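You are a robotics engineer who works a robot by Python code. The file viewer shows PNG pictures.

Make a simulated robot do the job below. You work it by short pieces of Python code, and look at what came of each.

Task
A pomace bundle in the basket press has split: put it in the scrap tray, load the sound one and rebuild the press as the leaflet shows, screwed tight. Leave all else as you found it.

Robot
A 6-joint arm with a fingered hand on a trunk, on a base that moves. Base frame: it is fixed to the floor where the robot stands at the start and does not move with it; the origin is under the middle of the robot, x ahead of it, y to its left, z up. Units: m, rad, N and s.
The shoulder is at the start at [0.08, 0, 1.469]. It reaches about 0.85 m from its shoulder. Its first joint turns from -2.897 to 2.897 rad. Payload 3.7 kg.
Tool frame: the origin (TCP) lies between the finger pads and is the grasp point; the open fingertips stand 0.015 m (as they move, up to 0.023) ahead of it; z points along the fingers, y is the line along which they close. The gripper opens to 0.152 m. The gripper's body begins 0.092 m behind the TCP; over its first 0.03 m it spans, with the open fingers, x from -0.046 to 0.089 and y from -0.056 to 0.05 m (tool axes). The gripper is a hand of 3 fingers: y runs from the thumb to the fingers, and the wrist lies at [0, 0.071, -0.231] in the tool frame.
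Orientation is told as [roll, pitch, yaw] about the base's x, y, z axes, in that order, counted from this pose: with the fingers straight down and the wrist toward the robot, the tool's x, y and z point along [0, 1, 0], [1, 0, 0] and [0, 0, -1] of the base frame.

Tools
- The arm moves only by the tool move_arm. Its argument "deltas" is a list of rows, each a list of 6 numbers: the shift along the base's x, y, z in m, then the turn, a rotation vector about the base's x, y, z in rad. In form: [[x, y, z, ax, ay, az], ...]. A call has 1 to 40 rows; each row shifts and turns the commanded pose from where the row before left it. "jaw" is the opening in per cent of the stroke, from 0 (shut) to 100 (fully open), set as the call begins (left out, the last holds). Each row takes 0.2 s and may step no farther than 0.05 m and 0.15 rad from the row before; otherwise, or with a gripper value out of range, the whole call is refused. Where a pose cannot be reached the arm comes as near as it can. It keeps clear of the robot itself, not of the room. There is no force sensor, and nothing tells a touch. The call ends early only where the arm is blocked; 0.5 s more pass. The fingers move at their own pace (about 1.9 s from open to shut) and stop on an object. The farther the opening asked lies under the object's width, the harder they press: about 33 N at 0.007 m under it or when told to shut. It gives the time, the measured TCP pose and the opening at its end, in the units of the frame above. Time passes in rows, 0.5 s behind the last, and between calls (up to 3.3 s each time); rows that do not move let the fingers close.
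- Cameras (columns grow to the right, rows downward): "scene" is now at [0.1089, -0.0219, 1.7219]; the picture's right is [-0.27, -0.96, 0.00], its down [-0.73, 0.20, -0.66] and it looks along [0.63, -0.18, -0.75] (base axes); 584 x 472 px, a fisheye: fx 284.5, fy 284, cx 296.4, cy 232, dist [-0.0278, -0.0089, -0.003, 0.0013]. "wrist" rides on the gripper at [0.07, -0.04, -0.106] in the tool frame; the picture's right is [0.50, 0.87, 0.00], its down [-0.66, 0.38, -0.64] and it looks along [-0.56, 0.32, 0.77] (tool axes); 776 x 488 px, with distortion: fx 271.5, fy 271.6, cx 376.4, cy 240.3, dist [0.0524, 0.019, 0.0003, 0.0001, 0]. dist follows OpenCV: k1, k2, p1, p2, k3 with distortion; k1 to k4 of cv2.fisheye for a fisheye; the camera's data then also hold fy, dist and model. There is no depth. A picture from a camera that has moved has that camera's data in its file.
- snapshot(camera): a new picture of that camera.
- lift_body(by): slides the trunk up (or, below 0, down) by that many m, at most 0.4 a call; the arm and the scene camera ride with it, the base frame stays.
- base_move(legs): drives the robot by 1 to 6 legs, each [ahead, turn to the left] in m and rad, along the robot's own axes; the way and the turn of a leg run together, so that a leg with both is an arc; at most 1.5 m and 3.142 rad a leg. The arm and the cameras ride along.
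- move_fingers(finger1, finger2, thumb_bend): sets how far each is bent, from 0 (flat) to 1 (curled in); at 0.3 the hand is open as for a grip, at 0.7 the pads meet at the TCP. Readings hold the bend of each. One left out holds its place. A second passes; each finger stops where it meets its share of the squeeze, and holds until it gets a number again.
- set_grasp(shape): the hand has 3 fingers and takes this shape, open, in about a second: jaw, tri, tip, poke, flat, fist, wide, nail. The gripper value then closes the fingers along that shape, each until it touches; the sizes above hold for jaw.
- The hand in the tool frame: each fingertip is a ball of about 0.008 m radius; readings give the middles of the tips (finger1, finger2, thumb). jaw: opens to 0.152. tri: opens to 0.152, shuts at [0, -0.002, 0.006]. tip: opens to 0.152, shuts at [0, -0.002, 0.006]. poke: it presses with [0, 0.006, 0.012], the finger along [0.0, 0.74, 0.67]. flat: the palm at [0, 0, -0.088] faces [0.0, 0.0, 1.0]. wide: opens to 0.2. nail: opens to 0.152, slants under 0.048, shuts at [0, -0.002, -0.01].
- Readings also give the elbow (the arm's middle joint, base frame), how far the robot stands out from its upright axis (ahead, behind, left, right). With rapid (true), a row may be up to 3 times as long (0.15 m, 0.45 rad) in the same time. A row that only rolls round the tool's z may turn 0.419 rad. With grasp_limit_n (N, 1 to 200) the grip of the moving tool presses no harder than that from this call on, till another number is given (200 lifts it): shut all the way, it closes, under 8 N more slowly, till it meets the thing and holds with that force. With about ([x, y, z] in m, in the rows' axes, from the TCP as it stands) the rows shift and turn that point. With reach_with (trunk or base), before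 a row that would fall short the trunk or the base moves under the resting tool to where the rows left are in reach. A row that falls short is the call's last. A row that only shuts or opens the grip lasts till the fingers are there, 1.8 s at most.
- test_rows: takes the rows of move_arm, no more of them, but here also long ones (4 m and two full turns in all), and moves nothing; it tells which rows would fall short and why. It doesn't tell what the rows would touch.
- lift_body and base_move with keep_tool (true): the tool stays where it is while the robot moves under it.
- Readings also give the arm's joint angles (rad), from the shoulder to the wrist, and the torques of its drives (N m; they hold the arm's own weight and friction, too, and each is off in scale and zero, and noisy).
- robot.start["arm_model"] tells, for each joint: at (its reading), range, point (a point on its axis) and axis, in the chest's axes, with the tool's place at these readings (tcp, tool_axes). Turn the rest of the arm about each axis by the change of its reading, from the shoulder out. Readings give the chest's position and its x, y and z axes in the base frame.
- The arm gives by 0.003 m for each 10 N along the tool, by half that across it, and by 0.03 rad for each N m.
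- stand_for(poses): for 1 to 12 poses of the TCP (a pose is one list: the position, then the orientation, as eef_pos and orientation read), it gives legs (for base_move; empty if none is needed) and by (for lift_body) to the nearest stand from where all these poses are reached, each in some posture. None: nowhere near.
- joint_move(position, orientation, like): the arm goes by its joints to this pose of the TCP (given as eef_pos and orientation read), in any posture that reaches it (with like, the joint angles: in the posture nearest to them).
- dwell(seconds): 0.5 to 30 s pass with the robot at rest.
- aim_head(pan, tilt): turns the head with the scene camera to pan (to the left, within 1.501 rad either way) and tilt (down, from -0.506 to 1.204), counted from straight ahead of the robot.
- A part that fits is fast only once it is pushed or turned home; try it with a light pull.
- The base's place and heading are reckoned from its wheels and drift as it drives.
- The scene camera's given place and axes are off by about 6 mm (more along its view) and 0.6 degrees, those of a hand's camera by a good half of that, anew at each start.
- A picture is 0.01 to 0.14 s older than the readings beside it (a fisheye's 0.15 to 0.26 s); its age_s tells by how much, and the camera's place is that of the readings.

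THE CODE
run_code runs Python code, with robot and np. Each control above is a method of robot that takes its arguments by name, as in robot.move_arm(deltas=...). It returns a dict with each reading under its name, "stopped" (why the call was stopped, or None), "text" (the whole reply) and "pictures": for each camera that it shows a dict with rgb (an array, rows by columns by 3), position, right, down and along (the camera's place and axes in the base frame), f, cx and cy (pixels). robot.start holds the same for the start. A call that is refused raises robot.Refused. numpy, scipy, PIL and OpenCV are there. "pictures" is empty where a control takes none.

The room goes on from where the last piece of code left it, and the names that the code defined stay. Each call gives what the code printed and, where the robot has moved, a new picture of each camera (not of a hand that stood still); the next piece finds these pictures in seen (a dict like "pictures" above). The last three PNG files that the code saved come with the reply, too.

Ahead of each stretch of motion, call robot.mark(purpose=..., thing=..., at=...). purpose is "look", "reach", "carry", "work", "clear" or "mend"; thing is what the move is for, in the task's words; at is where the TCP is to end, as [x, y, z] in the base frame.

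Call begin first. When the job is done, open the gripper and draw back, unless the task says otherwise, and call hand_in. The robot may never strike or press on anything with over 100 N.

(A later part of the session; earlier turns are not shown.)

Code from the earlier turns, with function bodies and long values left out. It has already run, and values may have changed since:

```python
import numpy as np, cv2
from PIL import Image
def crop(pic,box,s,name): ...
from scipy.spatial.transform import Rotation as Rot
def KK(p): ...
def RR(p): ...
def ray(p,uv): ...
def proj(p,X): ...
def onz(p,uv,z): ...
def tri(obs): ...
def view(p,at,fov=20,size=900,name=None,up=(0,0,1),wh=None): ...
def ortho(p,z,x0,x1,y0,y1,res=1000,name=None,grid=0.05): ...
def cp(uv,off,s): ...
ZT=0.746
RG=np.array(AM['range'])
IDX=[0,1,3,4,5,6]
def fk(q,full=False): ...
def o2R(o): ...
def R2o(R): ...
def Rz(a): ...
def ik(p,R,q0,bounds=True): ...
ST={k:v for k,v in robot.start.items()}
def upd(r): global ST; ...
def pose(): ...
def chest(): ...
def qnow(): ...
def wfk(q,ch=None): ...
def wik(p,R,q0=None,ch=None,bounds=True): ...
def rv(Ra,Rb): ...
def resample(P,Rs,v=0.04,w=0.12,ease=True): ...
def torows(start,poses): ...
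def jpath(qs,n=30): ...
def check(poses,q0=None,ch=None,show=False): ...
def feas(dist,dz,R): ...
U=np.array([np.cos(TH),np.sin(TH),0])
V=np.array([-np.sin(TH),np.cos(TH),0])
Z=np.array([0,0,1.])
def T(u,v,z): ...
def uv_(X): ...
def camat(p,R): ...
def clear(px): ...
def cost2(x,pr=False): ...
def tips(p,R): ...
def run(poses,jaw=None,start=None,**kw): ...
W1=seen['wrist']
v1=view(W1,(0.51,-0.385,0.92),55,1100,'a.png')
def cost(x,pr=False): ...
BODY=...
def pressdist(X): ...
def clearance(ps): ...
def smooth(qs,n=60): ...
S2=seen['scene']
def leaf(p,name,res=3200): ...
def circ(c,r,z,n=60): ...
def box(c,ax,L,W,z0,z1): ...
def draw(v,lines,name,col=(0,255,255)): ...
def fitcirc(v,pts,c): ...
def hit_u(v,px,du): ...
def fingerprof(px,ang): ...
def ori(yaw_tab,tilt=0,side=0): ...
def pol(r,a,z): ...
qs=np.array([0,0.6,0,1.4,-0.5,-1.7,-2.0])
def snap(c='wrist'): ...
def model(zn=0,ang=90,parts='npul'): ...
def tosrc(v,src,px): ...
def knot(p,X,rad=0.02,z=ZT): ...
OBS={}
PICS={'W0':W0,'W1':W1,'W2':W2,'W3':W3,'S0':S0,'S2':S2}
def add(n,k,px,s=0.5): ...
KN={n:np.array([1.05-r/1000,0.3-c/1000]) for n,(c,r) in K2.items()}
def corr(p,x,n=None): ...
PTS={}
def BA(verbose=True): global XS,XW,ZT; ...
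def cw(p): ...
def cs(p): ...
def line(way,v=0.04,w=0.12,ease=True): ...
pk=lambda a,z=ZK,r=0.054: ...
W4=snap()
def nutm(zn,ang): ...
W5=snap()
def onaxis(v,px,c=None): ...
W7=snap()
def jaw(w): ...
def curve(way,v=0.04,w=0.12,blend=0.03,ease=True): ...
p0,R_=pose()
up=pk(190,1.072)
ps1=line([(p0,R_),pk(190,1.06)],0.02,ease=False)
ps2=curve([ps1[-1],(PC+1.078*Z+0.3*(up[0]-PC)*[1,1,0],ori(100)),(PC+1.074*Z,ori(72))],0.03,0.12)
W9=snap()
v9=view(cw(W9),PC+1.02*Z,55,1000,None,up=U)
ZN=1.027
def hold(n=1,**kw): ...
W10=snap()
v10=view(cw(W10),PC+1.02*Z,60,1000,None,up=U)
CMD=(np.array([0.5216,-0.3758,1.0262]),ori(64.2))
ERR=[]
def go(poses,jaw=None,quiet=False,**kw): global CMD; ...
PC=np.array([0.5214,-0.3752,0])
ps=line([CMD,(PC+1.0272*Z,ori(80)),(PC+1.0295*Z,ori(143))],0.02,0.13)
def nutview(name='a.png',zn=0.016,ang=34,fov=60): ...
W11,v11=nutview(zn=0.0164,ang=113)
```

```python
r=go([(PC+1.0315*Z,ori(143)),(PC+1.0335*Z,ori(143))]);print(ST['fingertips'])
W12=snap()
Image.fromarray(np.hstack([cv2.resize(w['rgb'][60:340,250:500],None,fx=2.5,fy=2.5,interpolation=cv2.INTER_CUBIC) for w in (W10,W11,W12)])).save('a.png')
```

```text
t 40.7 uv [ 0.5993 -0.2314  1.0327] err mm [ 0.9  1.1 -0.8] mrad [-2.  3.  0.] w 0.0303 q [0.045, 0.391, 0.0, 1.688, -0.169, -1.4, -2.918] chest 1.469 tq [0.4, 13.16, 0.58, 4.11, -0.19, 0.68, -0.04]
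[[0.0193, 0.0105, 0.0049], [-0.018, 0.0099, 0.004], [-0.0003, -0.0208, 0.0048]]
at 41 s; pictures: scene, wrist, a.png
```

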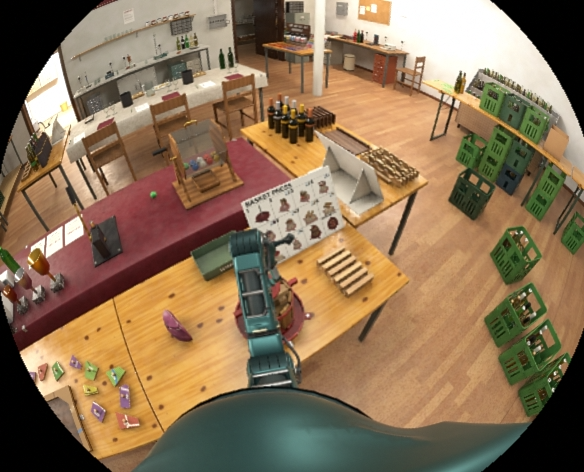

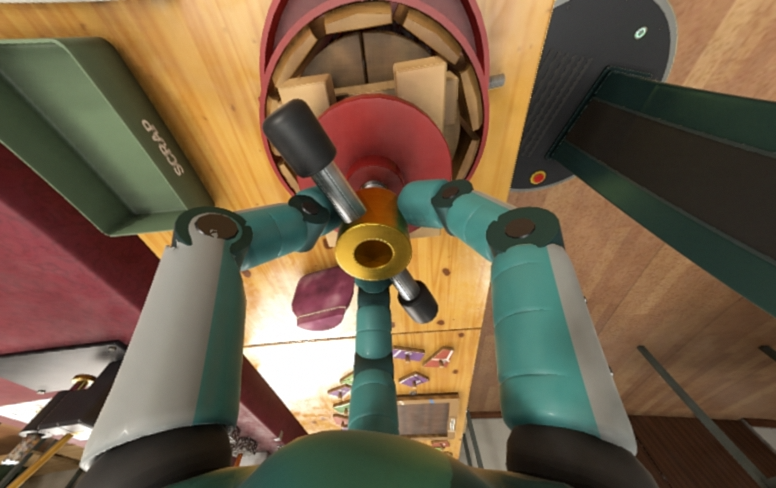

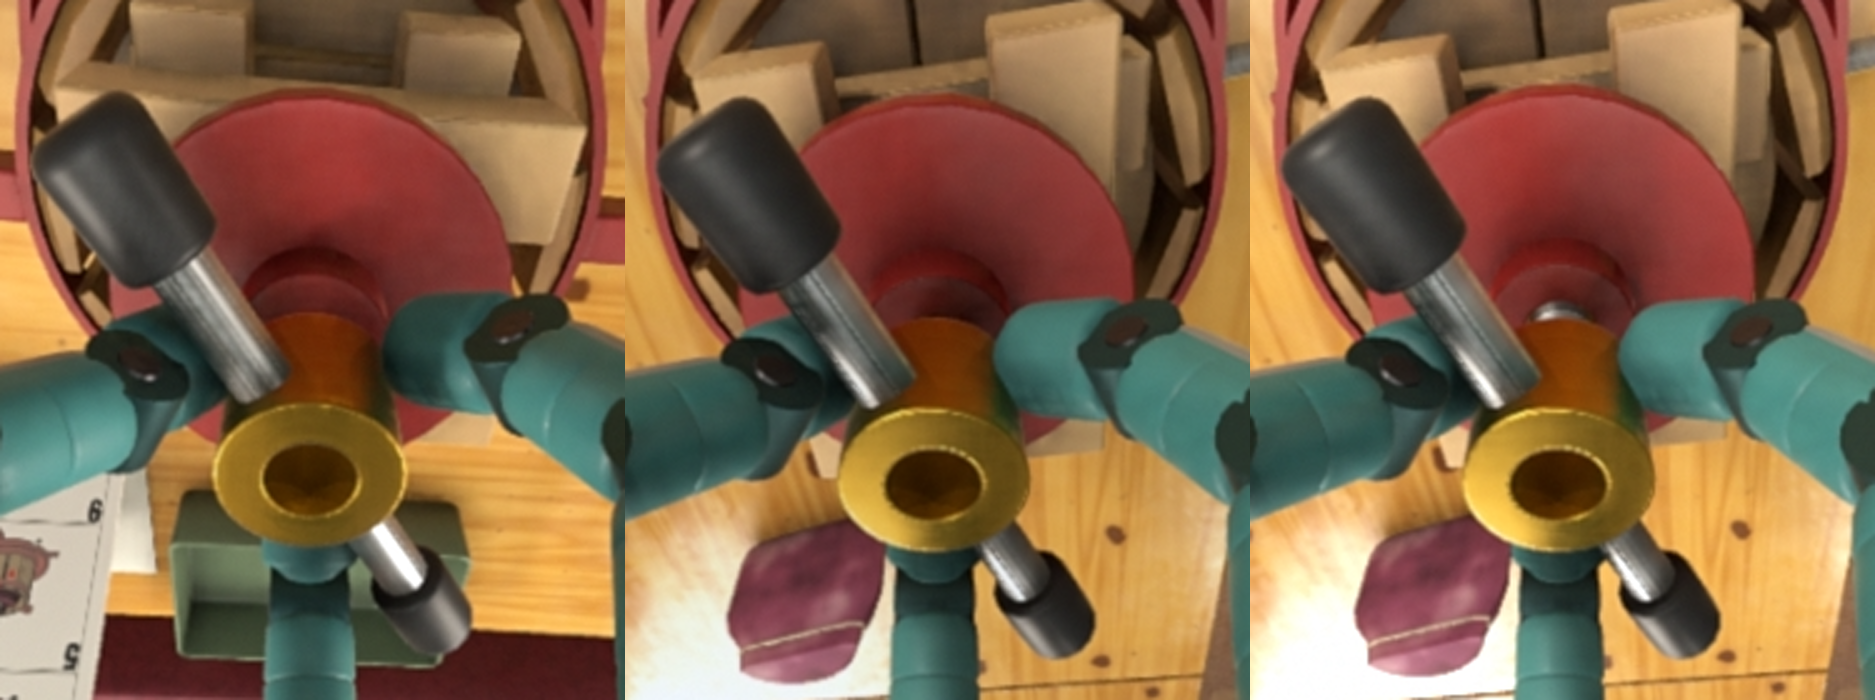

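```python
PICS.update(W10=W10,W11=W11,W12=W12,W7=W7)
def visible(p,X,m=14):
    return True
import warnings;warnings.filterwarnings('ignore')
def autoknots(k,names=None,tol=0.004):
    p=cw(PICS[k]) if k[0]=='W' else cs(PICS[k]);got=[]
    for n in names or [n for n in KN if n in PTS and n in OBS]:
        OBS[n]=[o for o in OBS[n] if o[0]!=k]
        px=proj(p,PTS[n])
        if not(15<px[0]<p['rgb'].shape[1]-15 and 15<px[1]<p['rgb'].shape[0]-15) or (PTS[n]-p['position'])@p['along']<0.05: continue
        ring=np.clip(np.round(proj(p,circ(PTS[n],0.021,ZT,16))).astype(int),0,[p['rgb'].shape[1]-1,p['rgb'].shape[0]-1]);c=p['rgb'][ring[:,1],ring[:,0]].astype(float)
        if not((c[:,0]>140)&(c[:,0]>c[:,2]+15)&(c[:,1]>0.55*c[:,0])&(c[:,0]>c[:,1])).all(): continue
        kp=knot(p,PTS[n],z=ZT)
        if np.isfinite(kp).all() and np.linalg.norm(onz(p,kp,ZT)-PTS[n])<tol: add(n,k,kp,0.4);got.append(n)
    print(k,got)
for k in ('W9','W10','W11','W12','W7'): autoknots(k)
BA()
def orthoT(p,z,u0,u1,v0,v1,res=1500,name=None,grid=0.05,lines=()):
    us=u1-np.arange(int((u1-u0)*res))/res; vs=v1-np.arange(int((v1-v0)*res))/res
    B,A=np.meshgrid(vs,us);X=A[...,None]*U+B[...,None]*V+z*Z
    m=proj(p,X.reshape(-1,3)).reshape(*A.shape,2).astype(np.float32)
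    im=cv2.remap(p['rgb'],m[...,0],m[...,1],cv2.INTER_CUBIC)
    if grid:
        for x in np.arange(np.ceil(u0/grid)*grid,u1,grid):
            r=int(round((u1-x)*res)); cv2.putText(im,'%.2f'%x,(2,r+4),0,0.4,(0,0,255),1)
            for y in np.arange(np.ceil(v0/grid)*grid,v1,grid): cv2.drawMarker(im,(int(round((v1-y)*res)),r),(0,120,255),0,6,1)
        for y in np.arange(np.ceil(v0/grid)*grid,v1,grid): cv2.putText(im,'%.2f'%y,(int(round((v1-y)*res))-18,12),0,0.4,(0,0,255),1)
    for L in lines:
        q=uv_(np.atleast_2d(L));cv2.polylines(im,[np.round(np.c_[(v1-q[:,1])*res,(u1-q[:,0])*res]*8).astype(np.int32)],False,(0,255,255),1,cv2.LINE_AA,3)
    if name: Image.fromarray(im).save(name)
    return im
_=orthoT(cw(W5),ZT,0.35,1.0,-0.25,0.45,1400,'a.png')
_=orthoT(cs(S2),ZT,0.35,1.08,-0.6,0.45,1200,'b.png')
```

```text
W9 ['E', 'H', 'C', 'J']
W10 ['A', 'C']
W11 ['F', 'H']
W12 ['F', 'H']
W7 ['A', 'E', 'F', 'H']
S2 rms px 0.08 max nut 0.21
S0 rms px 0.09 max A 0.18
W1 rms px 0.23 max Lknob 0.41
W3 rms px 0.18 max Lknob 0.51
W4 rms px 0.05 max E 0.1
W5 rms px 0.13 max B 0.3
W6 rms px 0.07 max E 0.12
W10 rms px 0.05 max C 0.07
W7 rms px 0.09 max A 0.18
W0 rms px 0.08 max B 0.14
W9 rms px 0.08 max H 0.12
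W11 rms px 0.09 max H 0.14
W12 rms px 0.07 max F 0.14
XW [0.0013 0.0004 0.0002 0.0066 0.001  0.0006] +- [0.0007 0.0016 0.0014 0.0017 0.0025 0.0019]
XS [-0.002  -0.0006  0.0113  0.0044 -0.0021 -0.0036]
odo [-0.0039  0.0005  0.0041] zt 0.7400336181928481 0.0023332767395836448
nut [ 0.521  -0.3749  1.027 ] [0.001  0.0007 0.0019]
at 41 s; pictures: a.png, b.png
```

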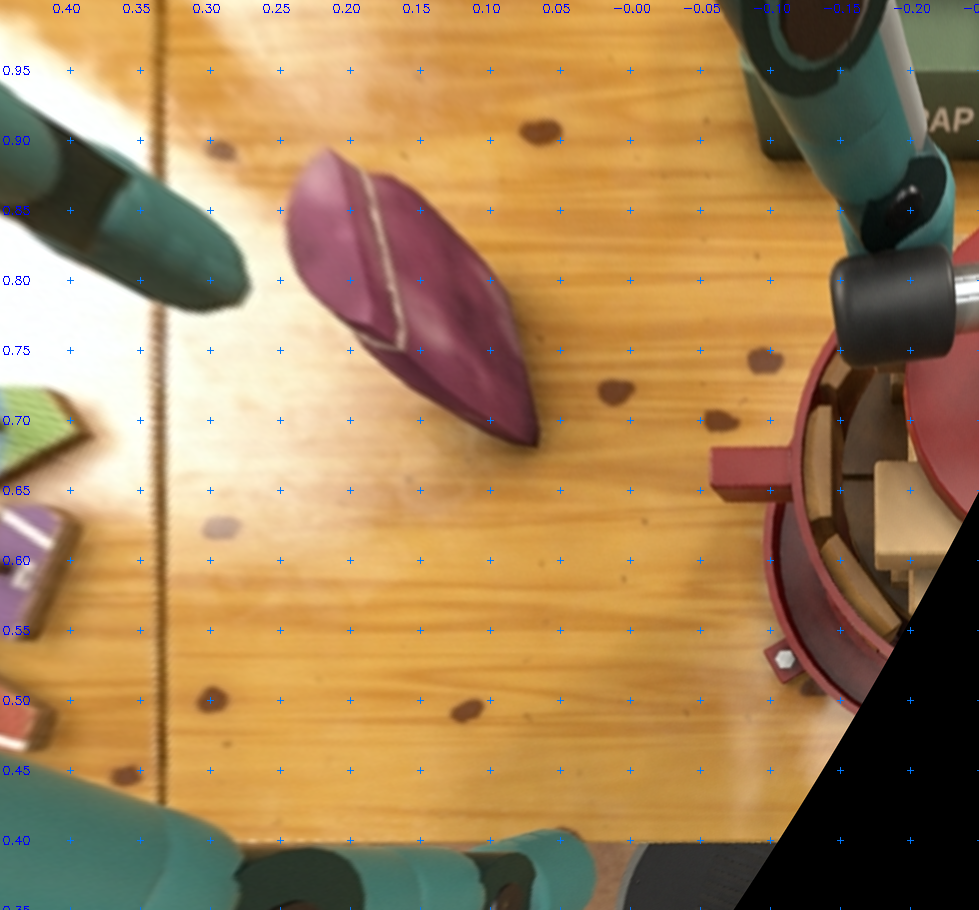

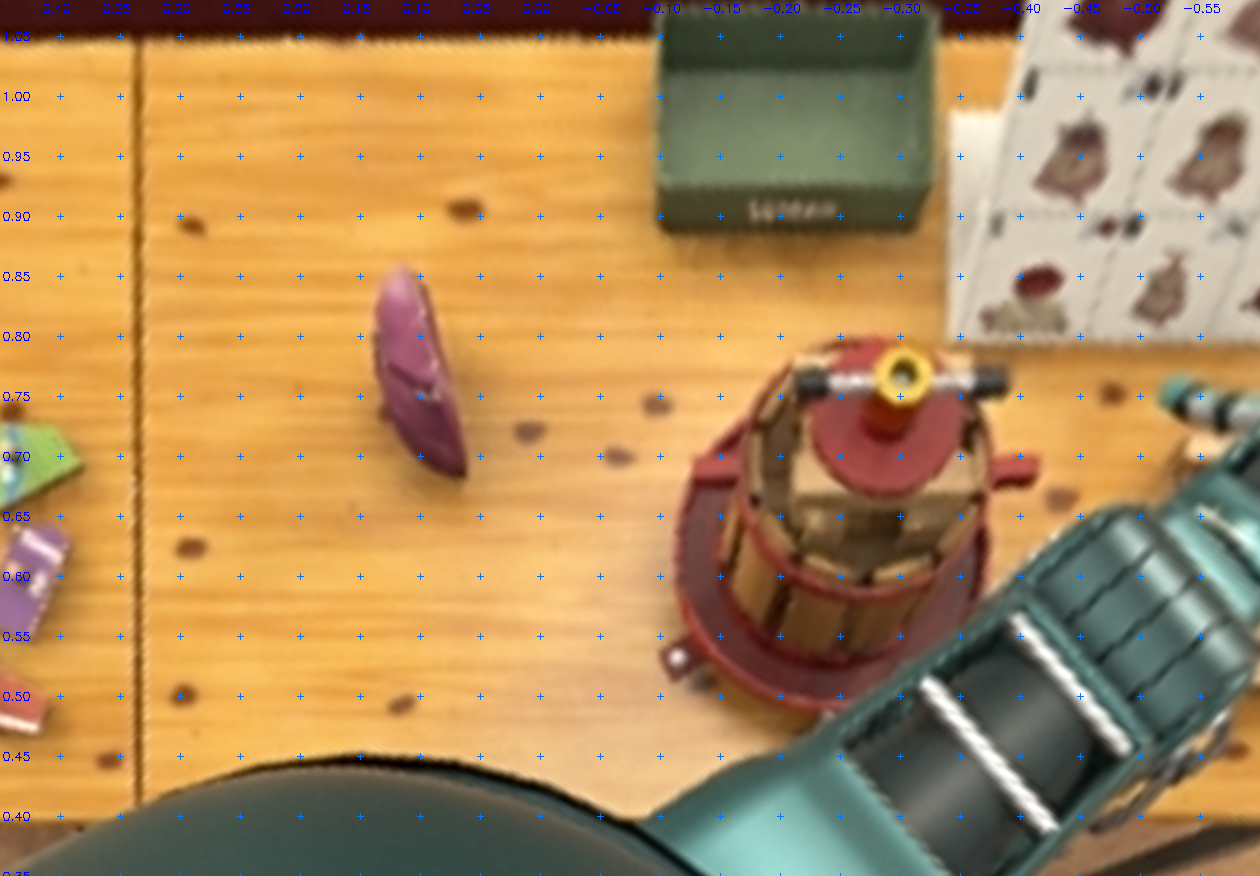

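```python
ZT=0.740
NUTP=(T(0.448,-0.025,0.7538),ori(130))
def test(ps,**k):
    t=robot.test_rows(deltas=torows(CMD,ps)[:40])['text'].split('\n')[0];q,e,m=check(ps)
    print(len(ps),'rows;',t,'| q end',np.round(q,2),'ikerr %.4f margin %.3f'%(e,m));return t.startswith('every')
ps=curve([CMD,(PC+1.065*Z,ori(141)),(T(0.46,-0.06,1.03),ori(133)),(NUTP[0]+0.1*Z,NUTP[1]),(NUTP[0]+0.015*Z,NUTP[1])],0.04,0.12,[0.015,0.08,0.05])+[(NUTP[0]+0.006*Z,NUTP[1]),NUTP]
if test(ps):
    robot.mark(purpose='carry',thing='press nut to the table',at=list(map(float,NUTP[0])))
    r=go(ps);print(ST['fingertips'])
```

```text
16 rows; every row is in reach | q end [-0.6  -0.04  0.    1.18 -0.79 -0.96 -1.6 ] ikerr 0.0000 margin 0.089
t 44.4 uv [ 0.4472 -0.0234  0.7546] err mm [-0.4  1.8  0.8] mrad [-0.  1.  1.] w 0.0304 q [-0.606, -0.038, 0.0, 1.178, -0.784, -0.963, -1.609] chest 1.469 tq [-0.22, 4.96, 0.62, 3.15, -0.88, 0.0, 0.03]
[[0.0193, 0.0105, 0.0049], [-0.018, 0.0099, 0.004], [-0.0003, -0.0208, 0.0048]]
at 44 s; pictures: scene, wrist
```

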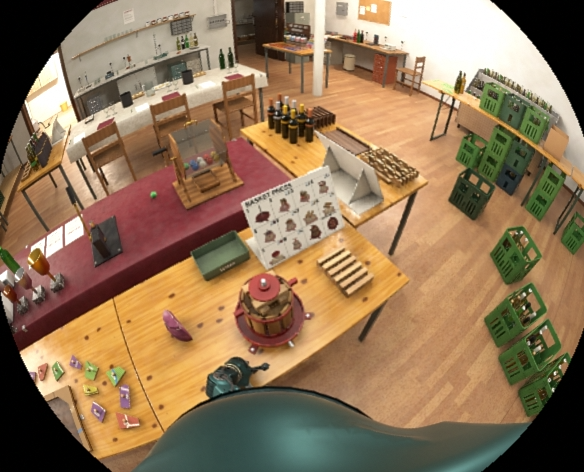

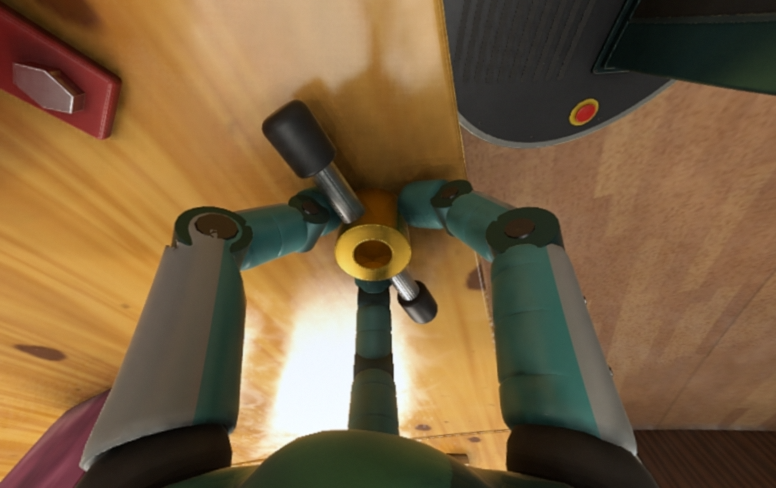

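```python
robot.mark(purpose='clear',thing='press nut',at=list(map(float,NUTP[0]+0.1*Z)))
r=hold(jaw=jaw(0.06))
WN=snap()
ps=curve([CMD,(NUTP[0]+0.12*Z,NUTP[1]),(T(0.47,-0.07,1.05),ori(125)),(PC+1.07*Z,ori(120)),(PC+1.05*Z,ori(120))],0.04,0.12,[0.05,0.08,0.02])
print([round(float(pressdist(p+BODY[3:]@R.T).min()),3) for p,R in ps])
if test(ps):
    robot.mark(purpose='reach',thing='pressure plate',at=list(map(float,PC+0.998*Z)))
    r=go(ps,jaw=jaw(0.06));print(ST['fingertips'])
    W13=snap();v13=view(cw(W13),PC+0.99*Z,55,1000,None,up=U)
    draw(v13,[circ(PC,0.048,0.983),circ(PC,0.0165,0.9965),circ(PC,0.0165,0.983),circ(PC,0.007,1.0165)],'a.png')
    Image.fromarray(WN['rgb']).save('b.png')
```

```text
t 46.1 w 0.0706 tips [[0.0402, 0.023, 0.0056], [-0.0412, 0.0234, 0.0063], [0.0002, -0.0412, 0.006]] bend [0.5, 0.5, 0.53] pos [0.4273, -0.1351, 0.7561] tq [-0.53, 3.68, 0.41, 2.18, -0.14, 0.01, -0.02]
[0.062, 0.062, 0.061, 0.056, 0.054, 0.075, 0.074, 0.068, 0.068, 0.073, 0.077, 0.081, 0.083, 0.065]
14 rows; every row is in reach | q end [-0.01  0.45  0.    1.66 -0.43 -1.55 -2.55] ikerr 0.0000 margin 0.215
t 49.4 uv [ 0.5968 -0.2312  1.0487] err mm [-1.5  1.9 -1.3] mrad [ 3. -0.  3.] w 0.0605 q [-0.01, 0.443, 0.0, 1.669, -0.428, -1.55, -2.55] chest 1.467 tq [-0.43, 12.4, 0.49, 3.42, -0.61, 0.58, 0.06]
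[[0.0329, 0.0191, 0.0054], [-0.0327, 0.0192, 0.0059], [0.0002, -0.0377, 0.0059]]
at 49 s; pictures: scene, wrist, a.png, b.png
```

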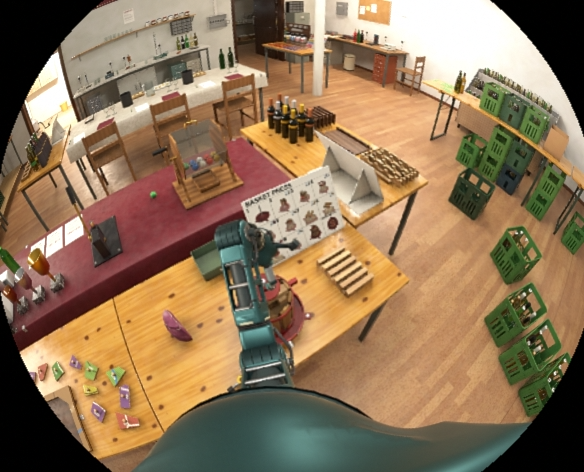

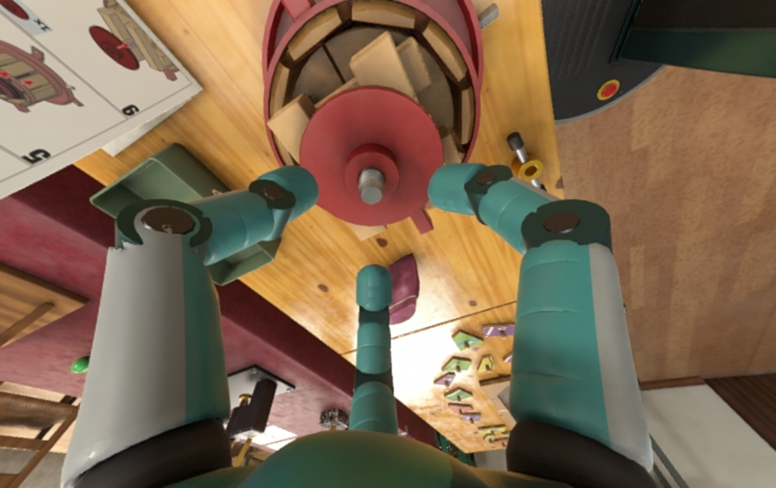

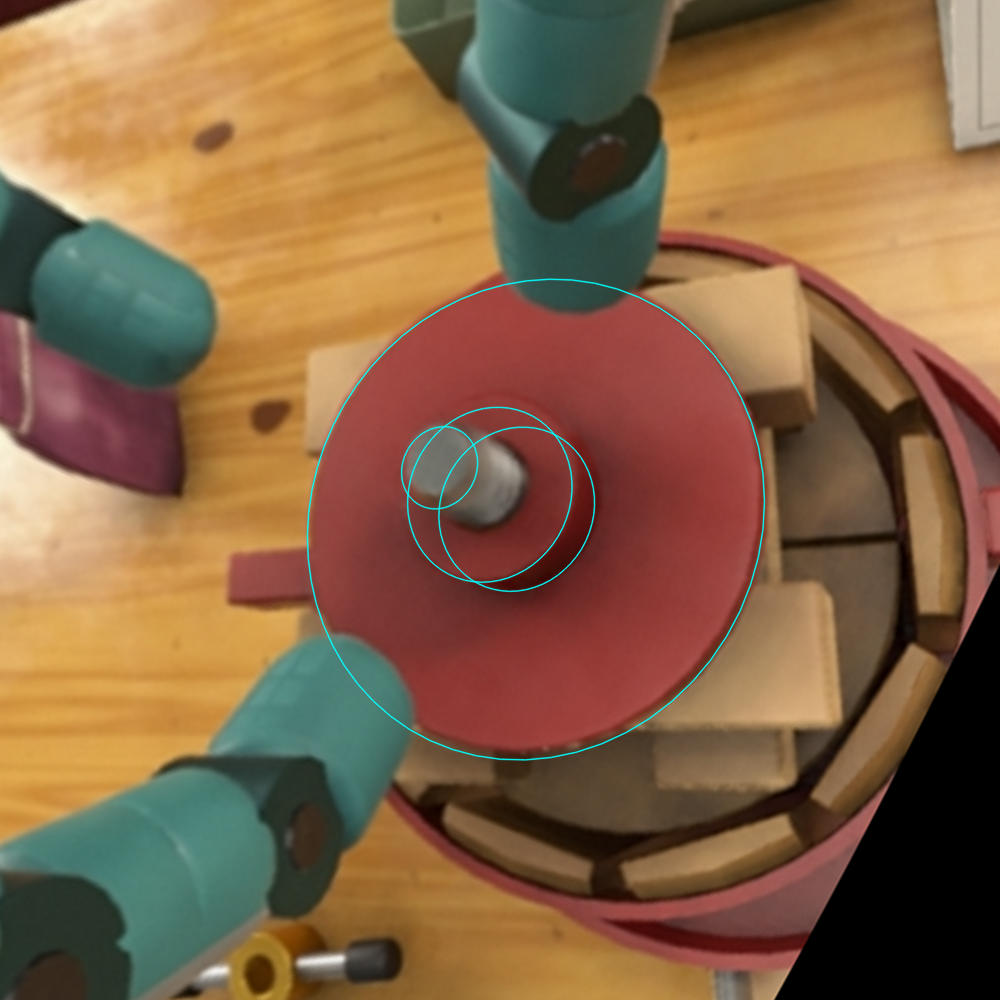

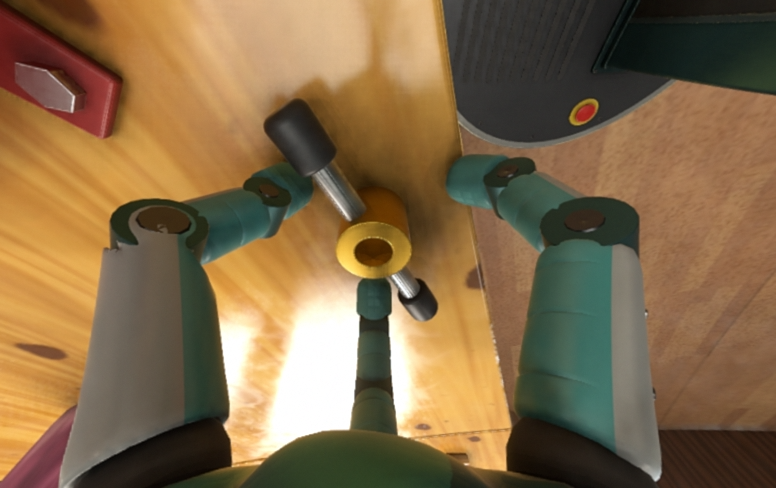

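```python
def rezero():
    global CMD,ERR
    m=np.mean(ERR,0);CMD=(CMD[0]+m[:3],Rot.from_rotvec(m[3:]).as_matrix()@CMD[1]);ERR=[];print('rezero',m);return m
m=rezero();NUTP=(NUTP[0]+m[:3],NUTP[1])
c1=cw(W1)
def re1(px): return tosrc(v1,W1,px) if np.ndim(px)==1 else np.array([tosrc(v1,W1,a) for a in px])
print('nuttop',onaxis(c1,re1((501,188))))
d=ray(c1,re1((501,188)));t=(PC-c1['position'])[:2]@d[:2]/(d[:2]@d[:2]);PCv=c1['position']+t*d
for nm,pts in dict(nuttop=[(437,190),(566,186),(502,206),(500,171)],platetop=[(335,360),(675,350),(508,429),(400,303),(600,297)],platebot=[(338,385),(675,375),(508,455)],hooptop=[(520,708),(400,698),(680,672),(790,540),(735,452),(270,480)],hoopbot=[(520,772),(400,762),(700,722),(785,600)]).items():
    print(nm,fitcirc(c1,re1(pts),PCv))
for nm,px,du in [('nutbot',(504,324),-0.0163),('hubbot',(505,372),-0.0163),('ub top',(510,450),-0.042),('ub bot',(510,521),-0.042),('lb top',(640,553),-0.055),('lb bot',(640,615),-0.055),('stave top',(600,655),-0.068)]: print(nm,hit_u(c1,re1(px),du))
```

```text
rezero [-0.0004  0.0016 -0.0006 -0.0006  0.0018  0.0016]
nuttop (np.float64(1.0273178806145544), np.float64(0.0008783453589206714))
nuttop (array([0.0159, 1.0274]), np.float64(0.0010149836167077445))
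platetop (array([0.0474, 0.9825]), np.float64(0.0005013315497081339))
platebot (array([0.048 , 0.9757]), np.float64(0.00028847654234358255))
hooptop (array([0.0857, 0.9248]), np.float64(0.0017918889892626633))
hoopbot (array([0.0877, 0.904 ]), np.float64(0.0003545734225818692))
nutbot [-0.0163  0.0016  0.9969]
hubbot [-0.0163  0.0017  0.9831]
ub top [-0.042   0.0017  0.9736]
ub bot [-0.042   0.0022  0.9518]
lb top [-0.055  -0.0311  0.9487]
lb bot [-0.055  -0.0321  0.9278]
stave top [-0.068  -0.0197  0.9256]
at 49 s; pictures: none, as the robot has not moved
```

```python
ZP=0.9985
r=go(line([CMD,(PC+ZP*Z,ori(120))],0.02),jaw=jaw(0.05))
r=hold(jaw=0,grasp_limit_n=20)
W14=snap();TIP_PL=np.array(ST['fingertips'])
v14=view(cw(W14),PC+0.99*Z,60,900,None,up=U)
draw(v14,[circ(PC,0.048,0.983),circ(PC,0.0165,0.997),circ(PC,0.007,1.0165)],'a.png')
```

```text
t 50.5 uv [ 0.5991 -0.233   0.9978] err mm [ 0.3 -0.4 -0.7] mrad [ 3. -0.  3.] w 0.0488 q [-0.009, 0.4, 0.0, 1.541, -0.435, -1.391, -2.478] chest 1.469 tq [-0.36, 11.9, 0.43, 3.84, -0.53, 0.54, 0.02]
t 52.6 w 0.0315 tips [[0.0202, 0.0125, 0.0049], [-0.0214, 0.0115, 0.0045], [-0.0001, -0.0212, 0.0047]] bend [0.62, 0.62, 0.62] pos [0.5219, -0.3756, 0.9975] tq [-0.04, 14.63, 0.54, 4.69, -0.56, 0.52, -0.04]
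at 53 s; pictures: scene, wrist, a.png
```

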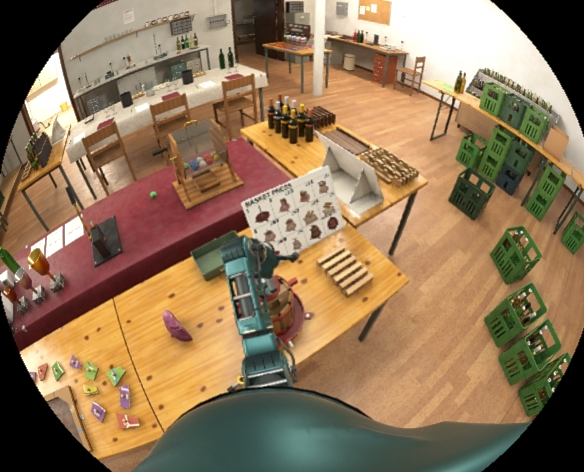

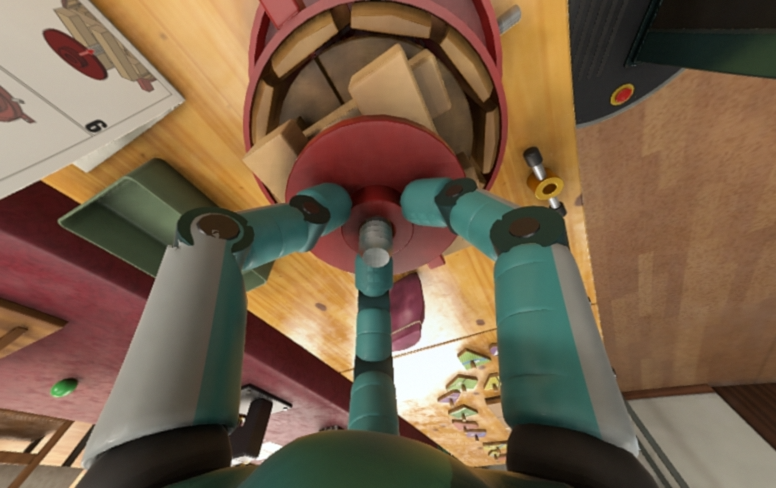

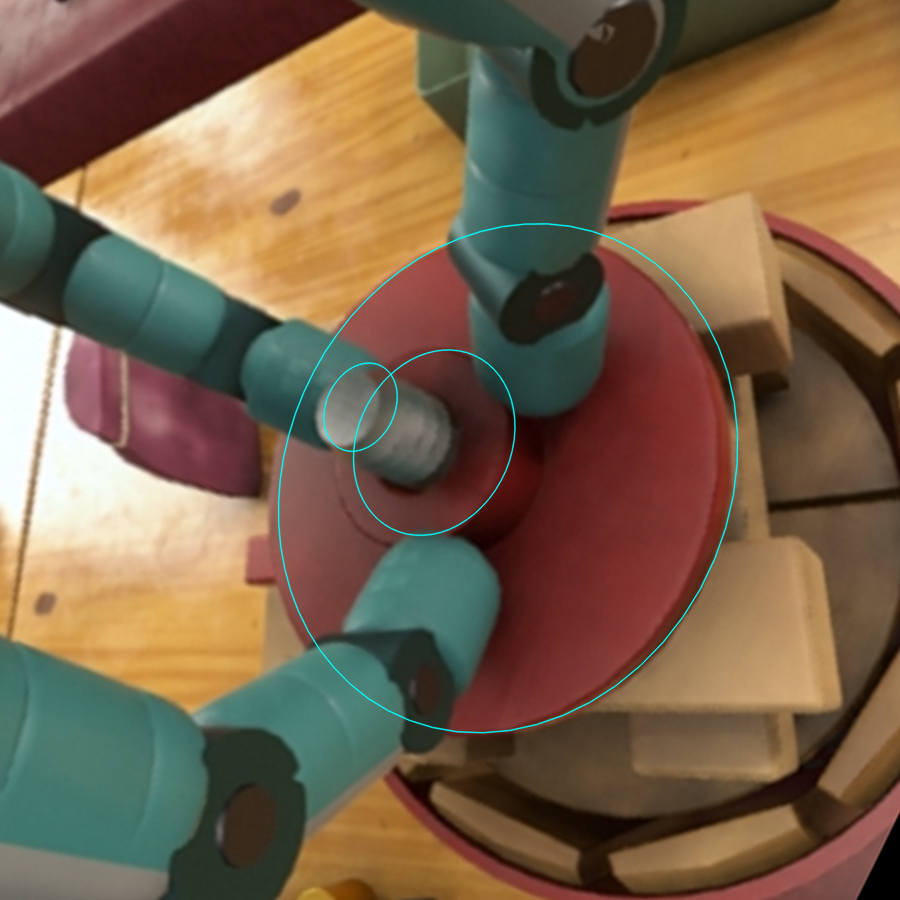

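```python
PLP=(T(0.468,0.115,ZT+(ZP-0.9755)+0.0015),ori(135))
robot.mark(purpose='carry',thing='pressure plate to the table',at=list(map(float,PLP[0])))
off=ori(120)@np.array([0,-0.001,0])
r=go([(PC+off+z*Z,ori(120)) for z in (1.004,1.014,1.026,1.040,1.052)]);print(ST['fingertips'])
W15=snap()
Image.fromarray(np.hstack([cv2.resize(w['rgb'][60:340,250:500],None,fx=3,fy=3,interpolation=cv2.INTER_CUBIC) for w in (W14,W15)])).save('a.png')
```

```text
t 54.2 uv [ 0.5989 -0.2358  1.0531] err mm [-0.9 -2.   1.1] mrad [ 1. -1.  3.] w 0.0315 q [-0.003, 0.45, 0.0, 1.672, -0.424, -1.553, -2.559] chest 1.468 tq [-0.43, 14.97, 0.55, 4.81, -0.74, 0.65, -0.04]
[[0.0202, 0.0125, 0.0049], [-0.0214, 0.0115, 0.0045], [-0.0001, -0.0212, 0.0047]]
at 54 s; pictures: scene, wrist, a.png
```

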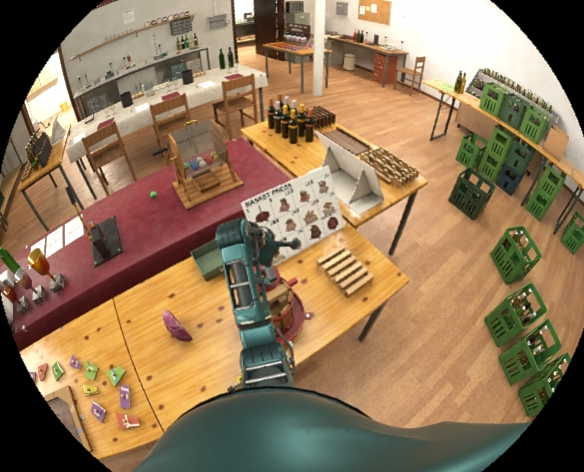

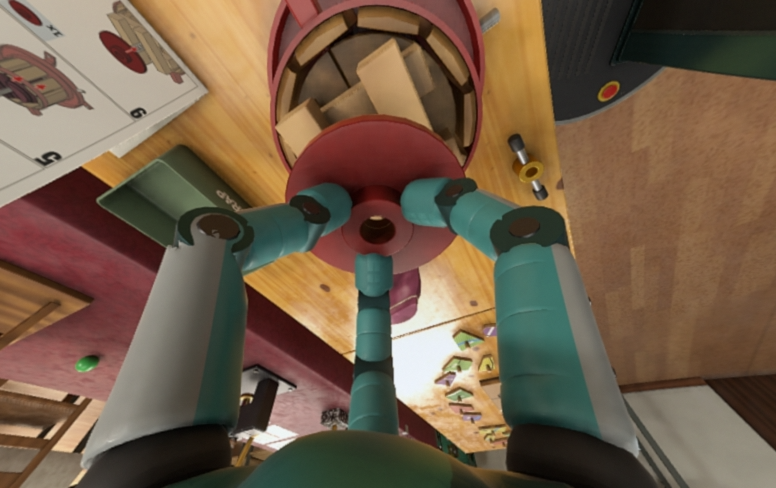

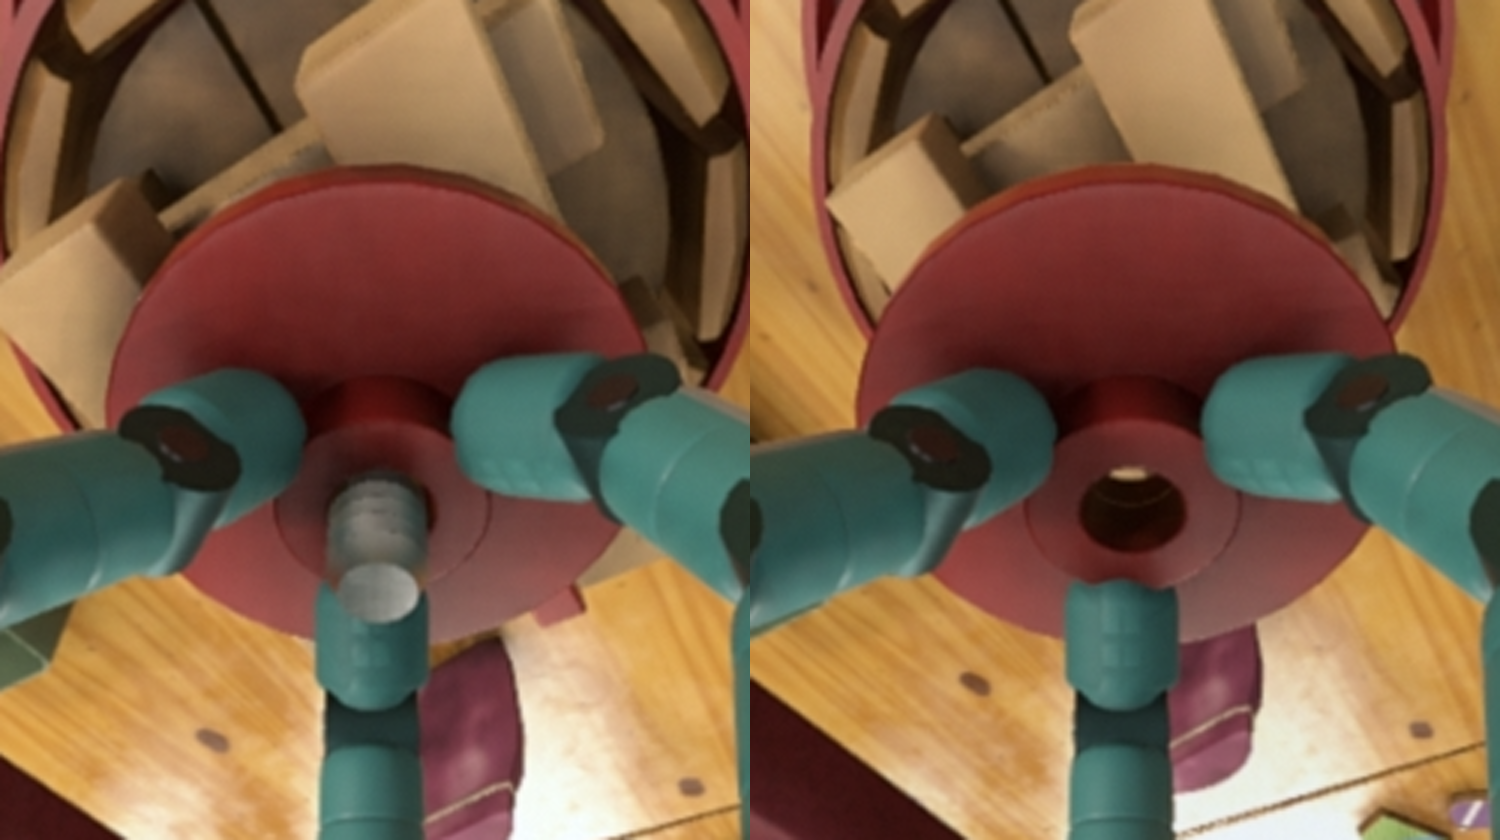

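```python
def place_path(dst,vias,bl,low=0.012):
    return curve([CMD]+vias+[(dst[0]+0.09*Z,dst[1]),(dst[0]+low*Z,dst[1])],0.04,0.12,list(bl)+[0.05])+[(dst[0]+0.004*Z,dst[1]),dst]
ps=place_path(PLP,[(T(0.50,0.02,1.04),ori(130))],[0.1])
if test(ps):
    r=go(ps)
    WP0=snap()
    robot.mark(purpose='clear',thing='pressure plate',at=list(map(float,PLP[0]+0.1*Z)))
    r=hold(jaw=jaw(0.05));WP=snap()
    Image.fromarray(np.hstack([cv2.resize(w['rgb'][60:340,250:500],None,fx=2,fy=2,interpolation=cv2.INTER_CUBIC) for w in (W15,WP0,WP)])).save('a.png')
S3=snap('scene');s3=view(cs(S3),PC+0.96*Z,16,900,'b.png')
```

```text
17 rows; every row is in reach | q end [-1.01  0.19  0.    0.94 -0.77 -1.16 -1.36] ikerr 0.0000 margin 0.205
t 58.8 uv [0.4676 0.115  0.7654] err mm [-0.4  0.1  0.9] mrad [ 4.  0. -2.] w 0.0309 q [-1.005, 0.188, 0.0, 0.939, -0.768, -1.155, -1.363] chest 1.468 tq [0.18, 9.57, 0.62, 3.53, -1.06, -0.08, 0.01]
t 60.0 w 0.0506 tips [[0.0303, 0.0168, 0.0059], [-0.0297, 0.0167, 0.0057], [-0.0006, -0.034, 0.0063]] bend [0.56, 0.57, 0.57] pos [0.4816, -0.0056, 0.7653] tq [-0.28, 8.36, 0.42, 2.69, -0.74, -0.09, 0.0]
at 60 s; pictures: scene, wrist, a.png, b.png
```

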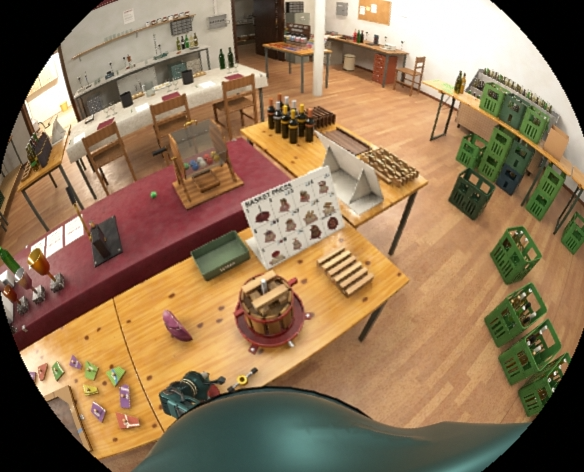

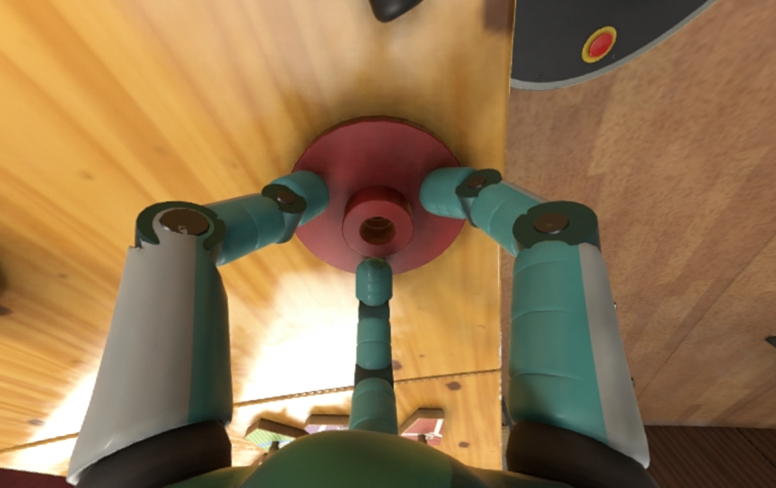

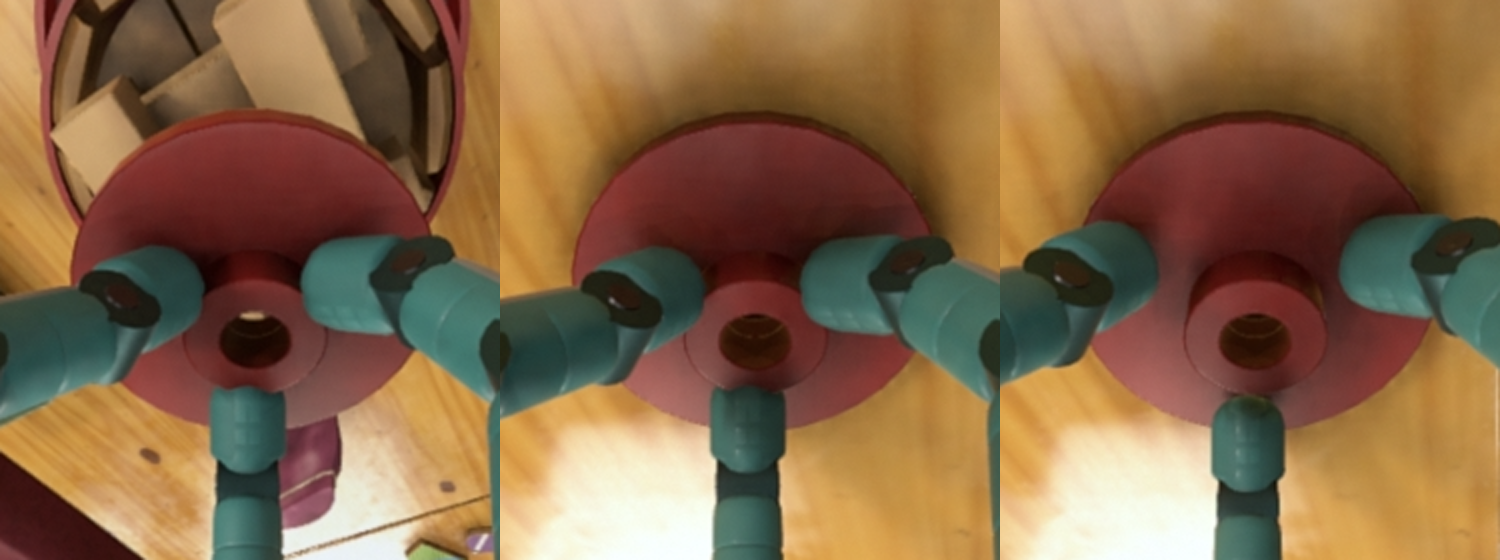

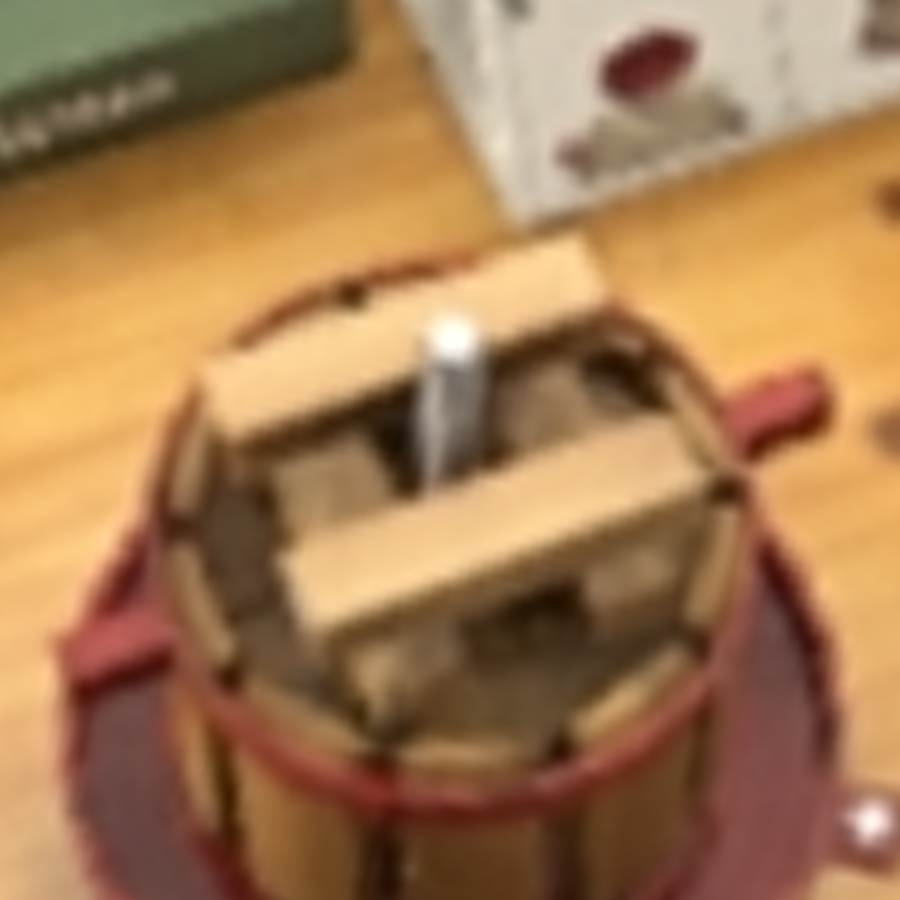

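```python
ch=chest()
def okp(p,R,zc,m=0.04):
    q,e=wik(p,R,qs,(np.r_[ch[0][:2],zc],ch[1]));mm=np.min(np.minimum(q-RG[:,0],RG[:,1]-q)[IDX])
    return 'ok ' if e<3e-4 and mm>m and q[3]>0.25 else '-- '
cases={'nearU120 .97':(PC-0.023*U+0.971*Z,120),'nearU120 1.02':(PC-0.023*U+1.02*Z,120),'farU60 .97':(PC+0.023*U+0.971*Z,60),'farU60 1.0':(PC+0.023*U+1.0*Z,60),'farU120 1.04':(PC+0.037*U+1.04*Z,120),
'rightL90 .95':(PC-0.023*V+0.95*Z,90),'rightL90 1.0':(PC-0.023*V+1.0*Z,90),'rightL100 1.06':(PC-0.023*V+1.06*Z,105),'leftL150 .95':(PC+0.023*V+0.95*Z,150),'leftL147':(PC+0.023*V+0.95*Z,147),'leftL30':(PC+0.023*V+0.95*Z,30),
't0':(T(0.585,0.0,0.757),150),'t1':(T(0.585,0.06,0.757),150),'t2':(T(0.585,0.125,0.757),150),'t3':(T(0.585,0.19,0.757),150),'t3b':(T(0.585,0.19,0.757),180),'t4':(T(0.48,0.25,0.76),180),'t5':(T(0.6,0.27,0.76),180)}
zs=(1.48,1.45,1.42,1.39,1.36,1.33);print(' '*16,zs)
for k,(p_,y) in cases.items(): print('%16s'%k,'   '.join(okp(p_,ori(y),z) for z in zs))
L=[]
for s in(-1,1): L+=box(PC+s*0.03*U,V,0.11,0.024,0.953,0.975)[1:2]
a=orthoT(cw(W13),0.975,0.51,0.69,-0.32,-0.14,3500,None,0,L);b=orthoT(cw(W4),0.975,0.51,0.69,-0.32,-0.14,3500,None,0,L);c=orthoT(cw(W9),0.975,0.51,0.69,-0.32,-0.14,3500,None,0,L)
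Image.fromarray(np.hstack([a,b,c])).save('a.png')
```

```text
(1.48, 1.45, 1.42, 1.39, 1.36, 1.33)
    nearU120 .97 ok    ok    ok    ok    ok    ok 
   nearU120 1.02 ok    ok    ok    ok    ok    ok 
      farU60 .97 ok    ok    ok    ok    --    -- 
      farU60 1.0 ok    ok    ok    --    --    -- 
    farU120 1.04 ok    ok    ok    ok    ok    ok 
    rightL90 .95 ok    ok    ok    ok    ok    ok 
    rightL90 1.0 ok    ok    ok    ok    ok    ok 
  rightL100 1.06 ok    ok    ok    ok    ok    ok 
    leftL150 .95 ok    --    --    --    --    -- 
        leftL147 ok    ok    ok    ok    ok    -- 
         leftL30 ok    --    --    --    --    -- 
              t0 --    ok    ok    ok    ok    ok 
              t1 --    ok    ok    ok    ok    ok 
              t2 --    --    ok    ok    ok    ok 
              t3 --    --    --    ok    ok    ok 
             t3b --    --    ok    ok    ok    ok 
              t4 --    ok    ok    ok    ok    ok 
              t5 --    --    --    --    ok    ok
at 60 s; pictures: a.png
```

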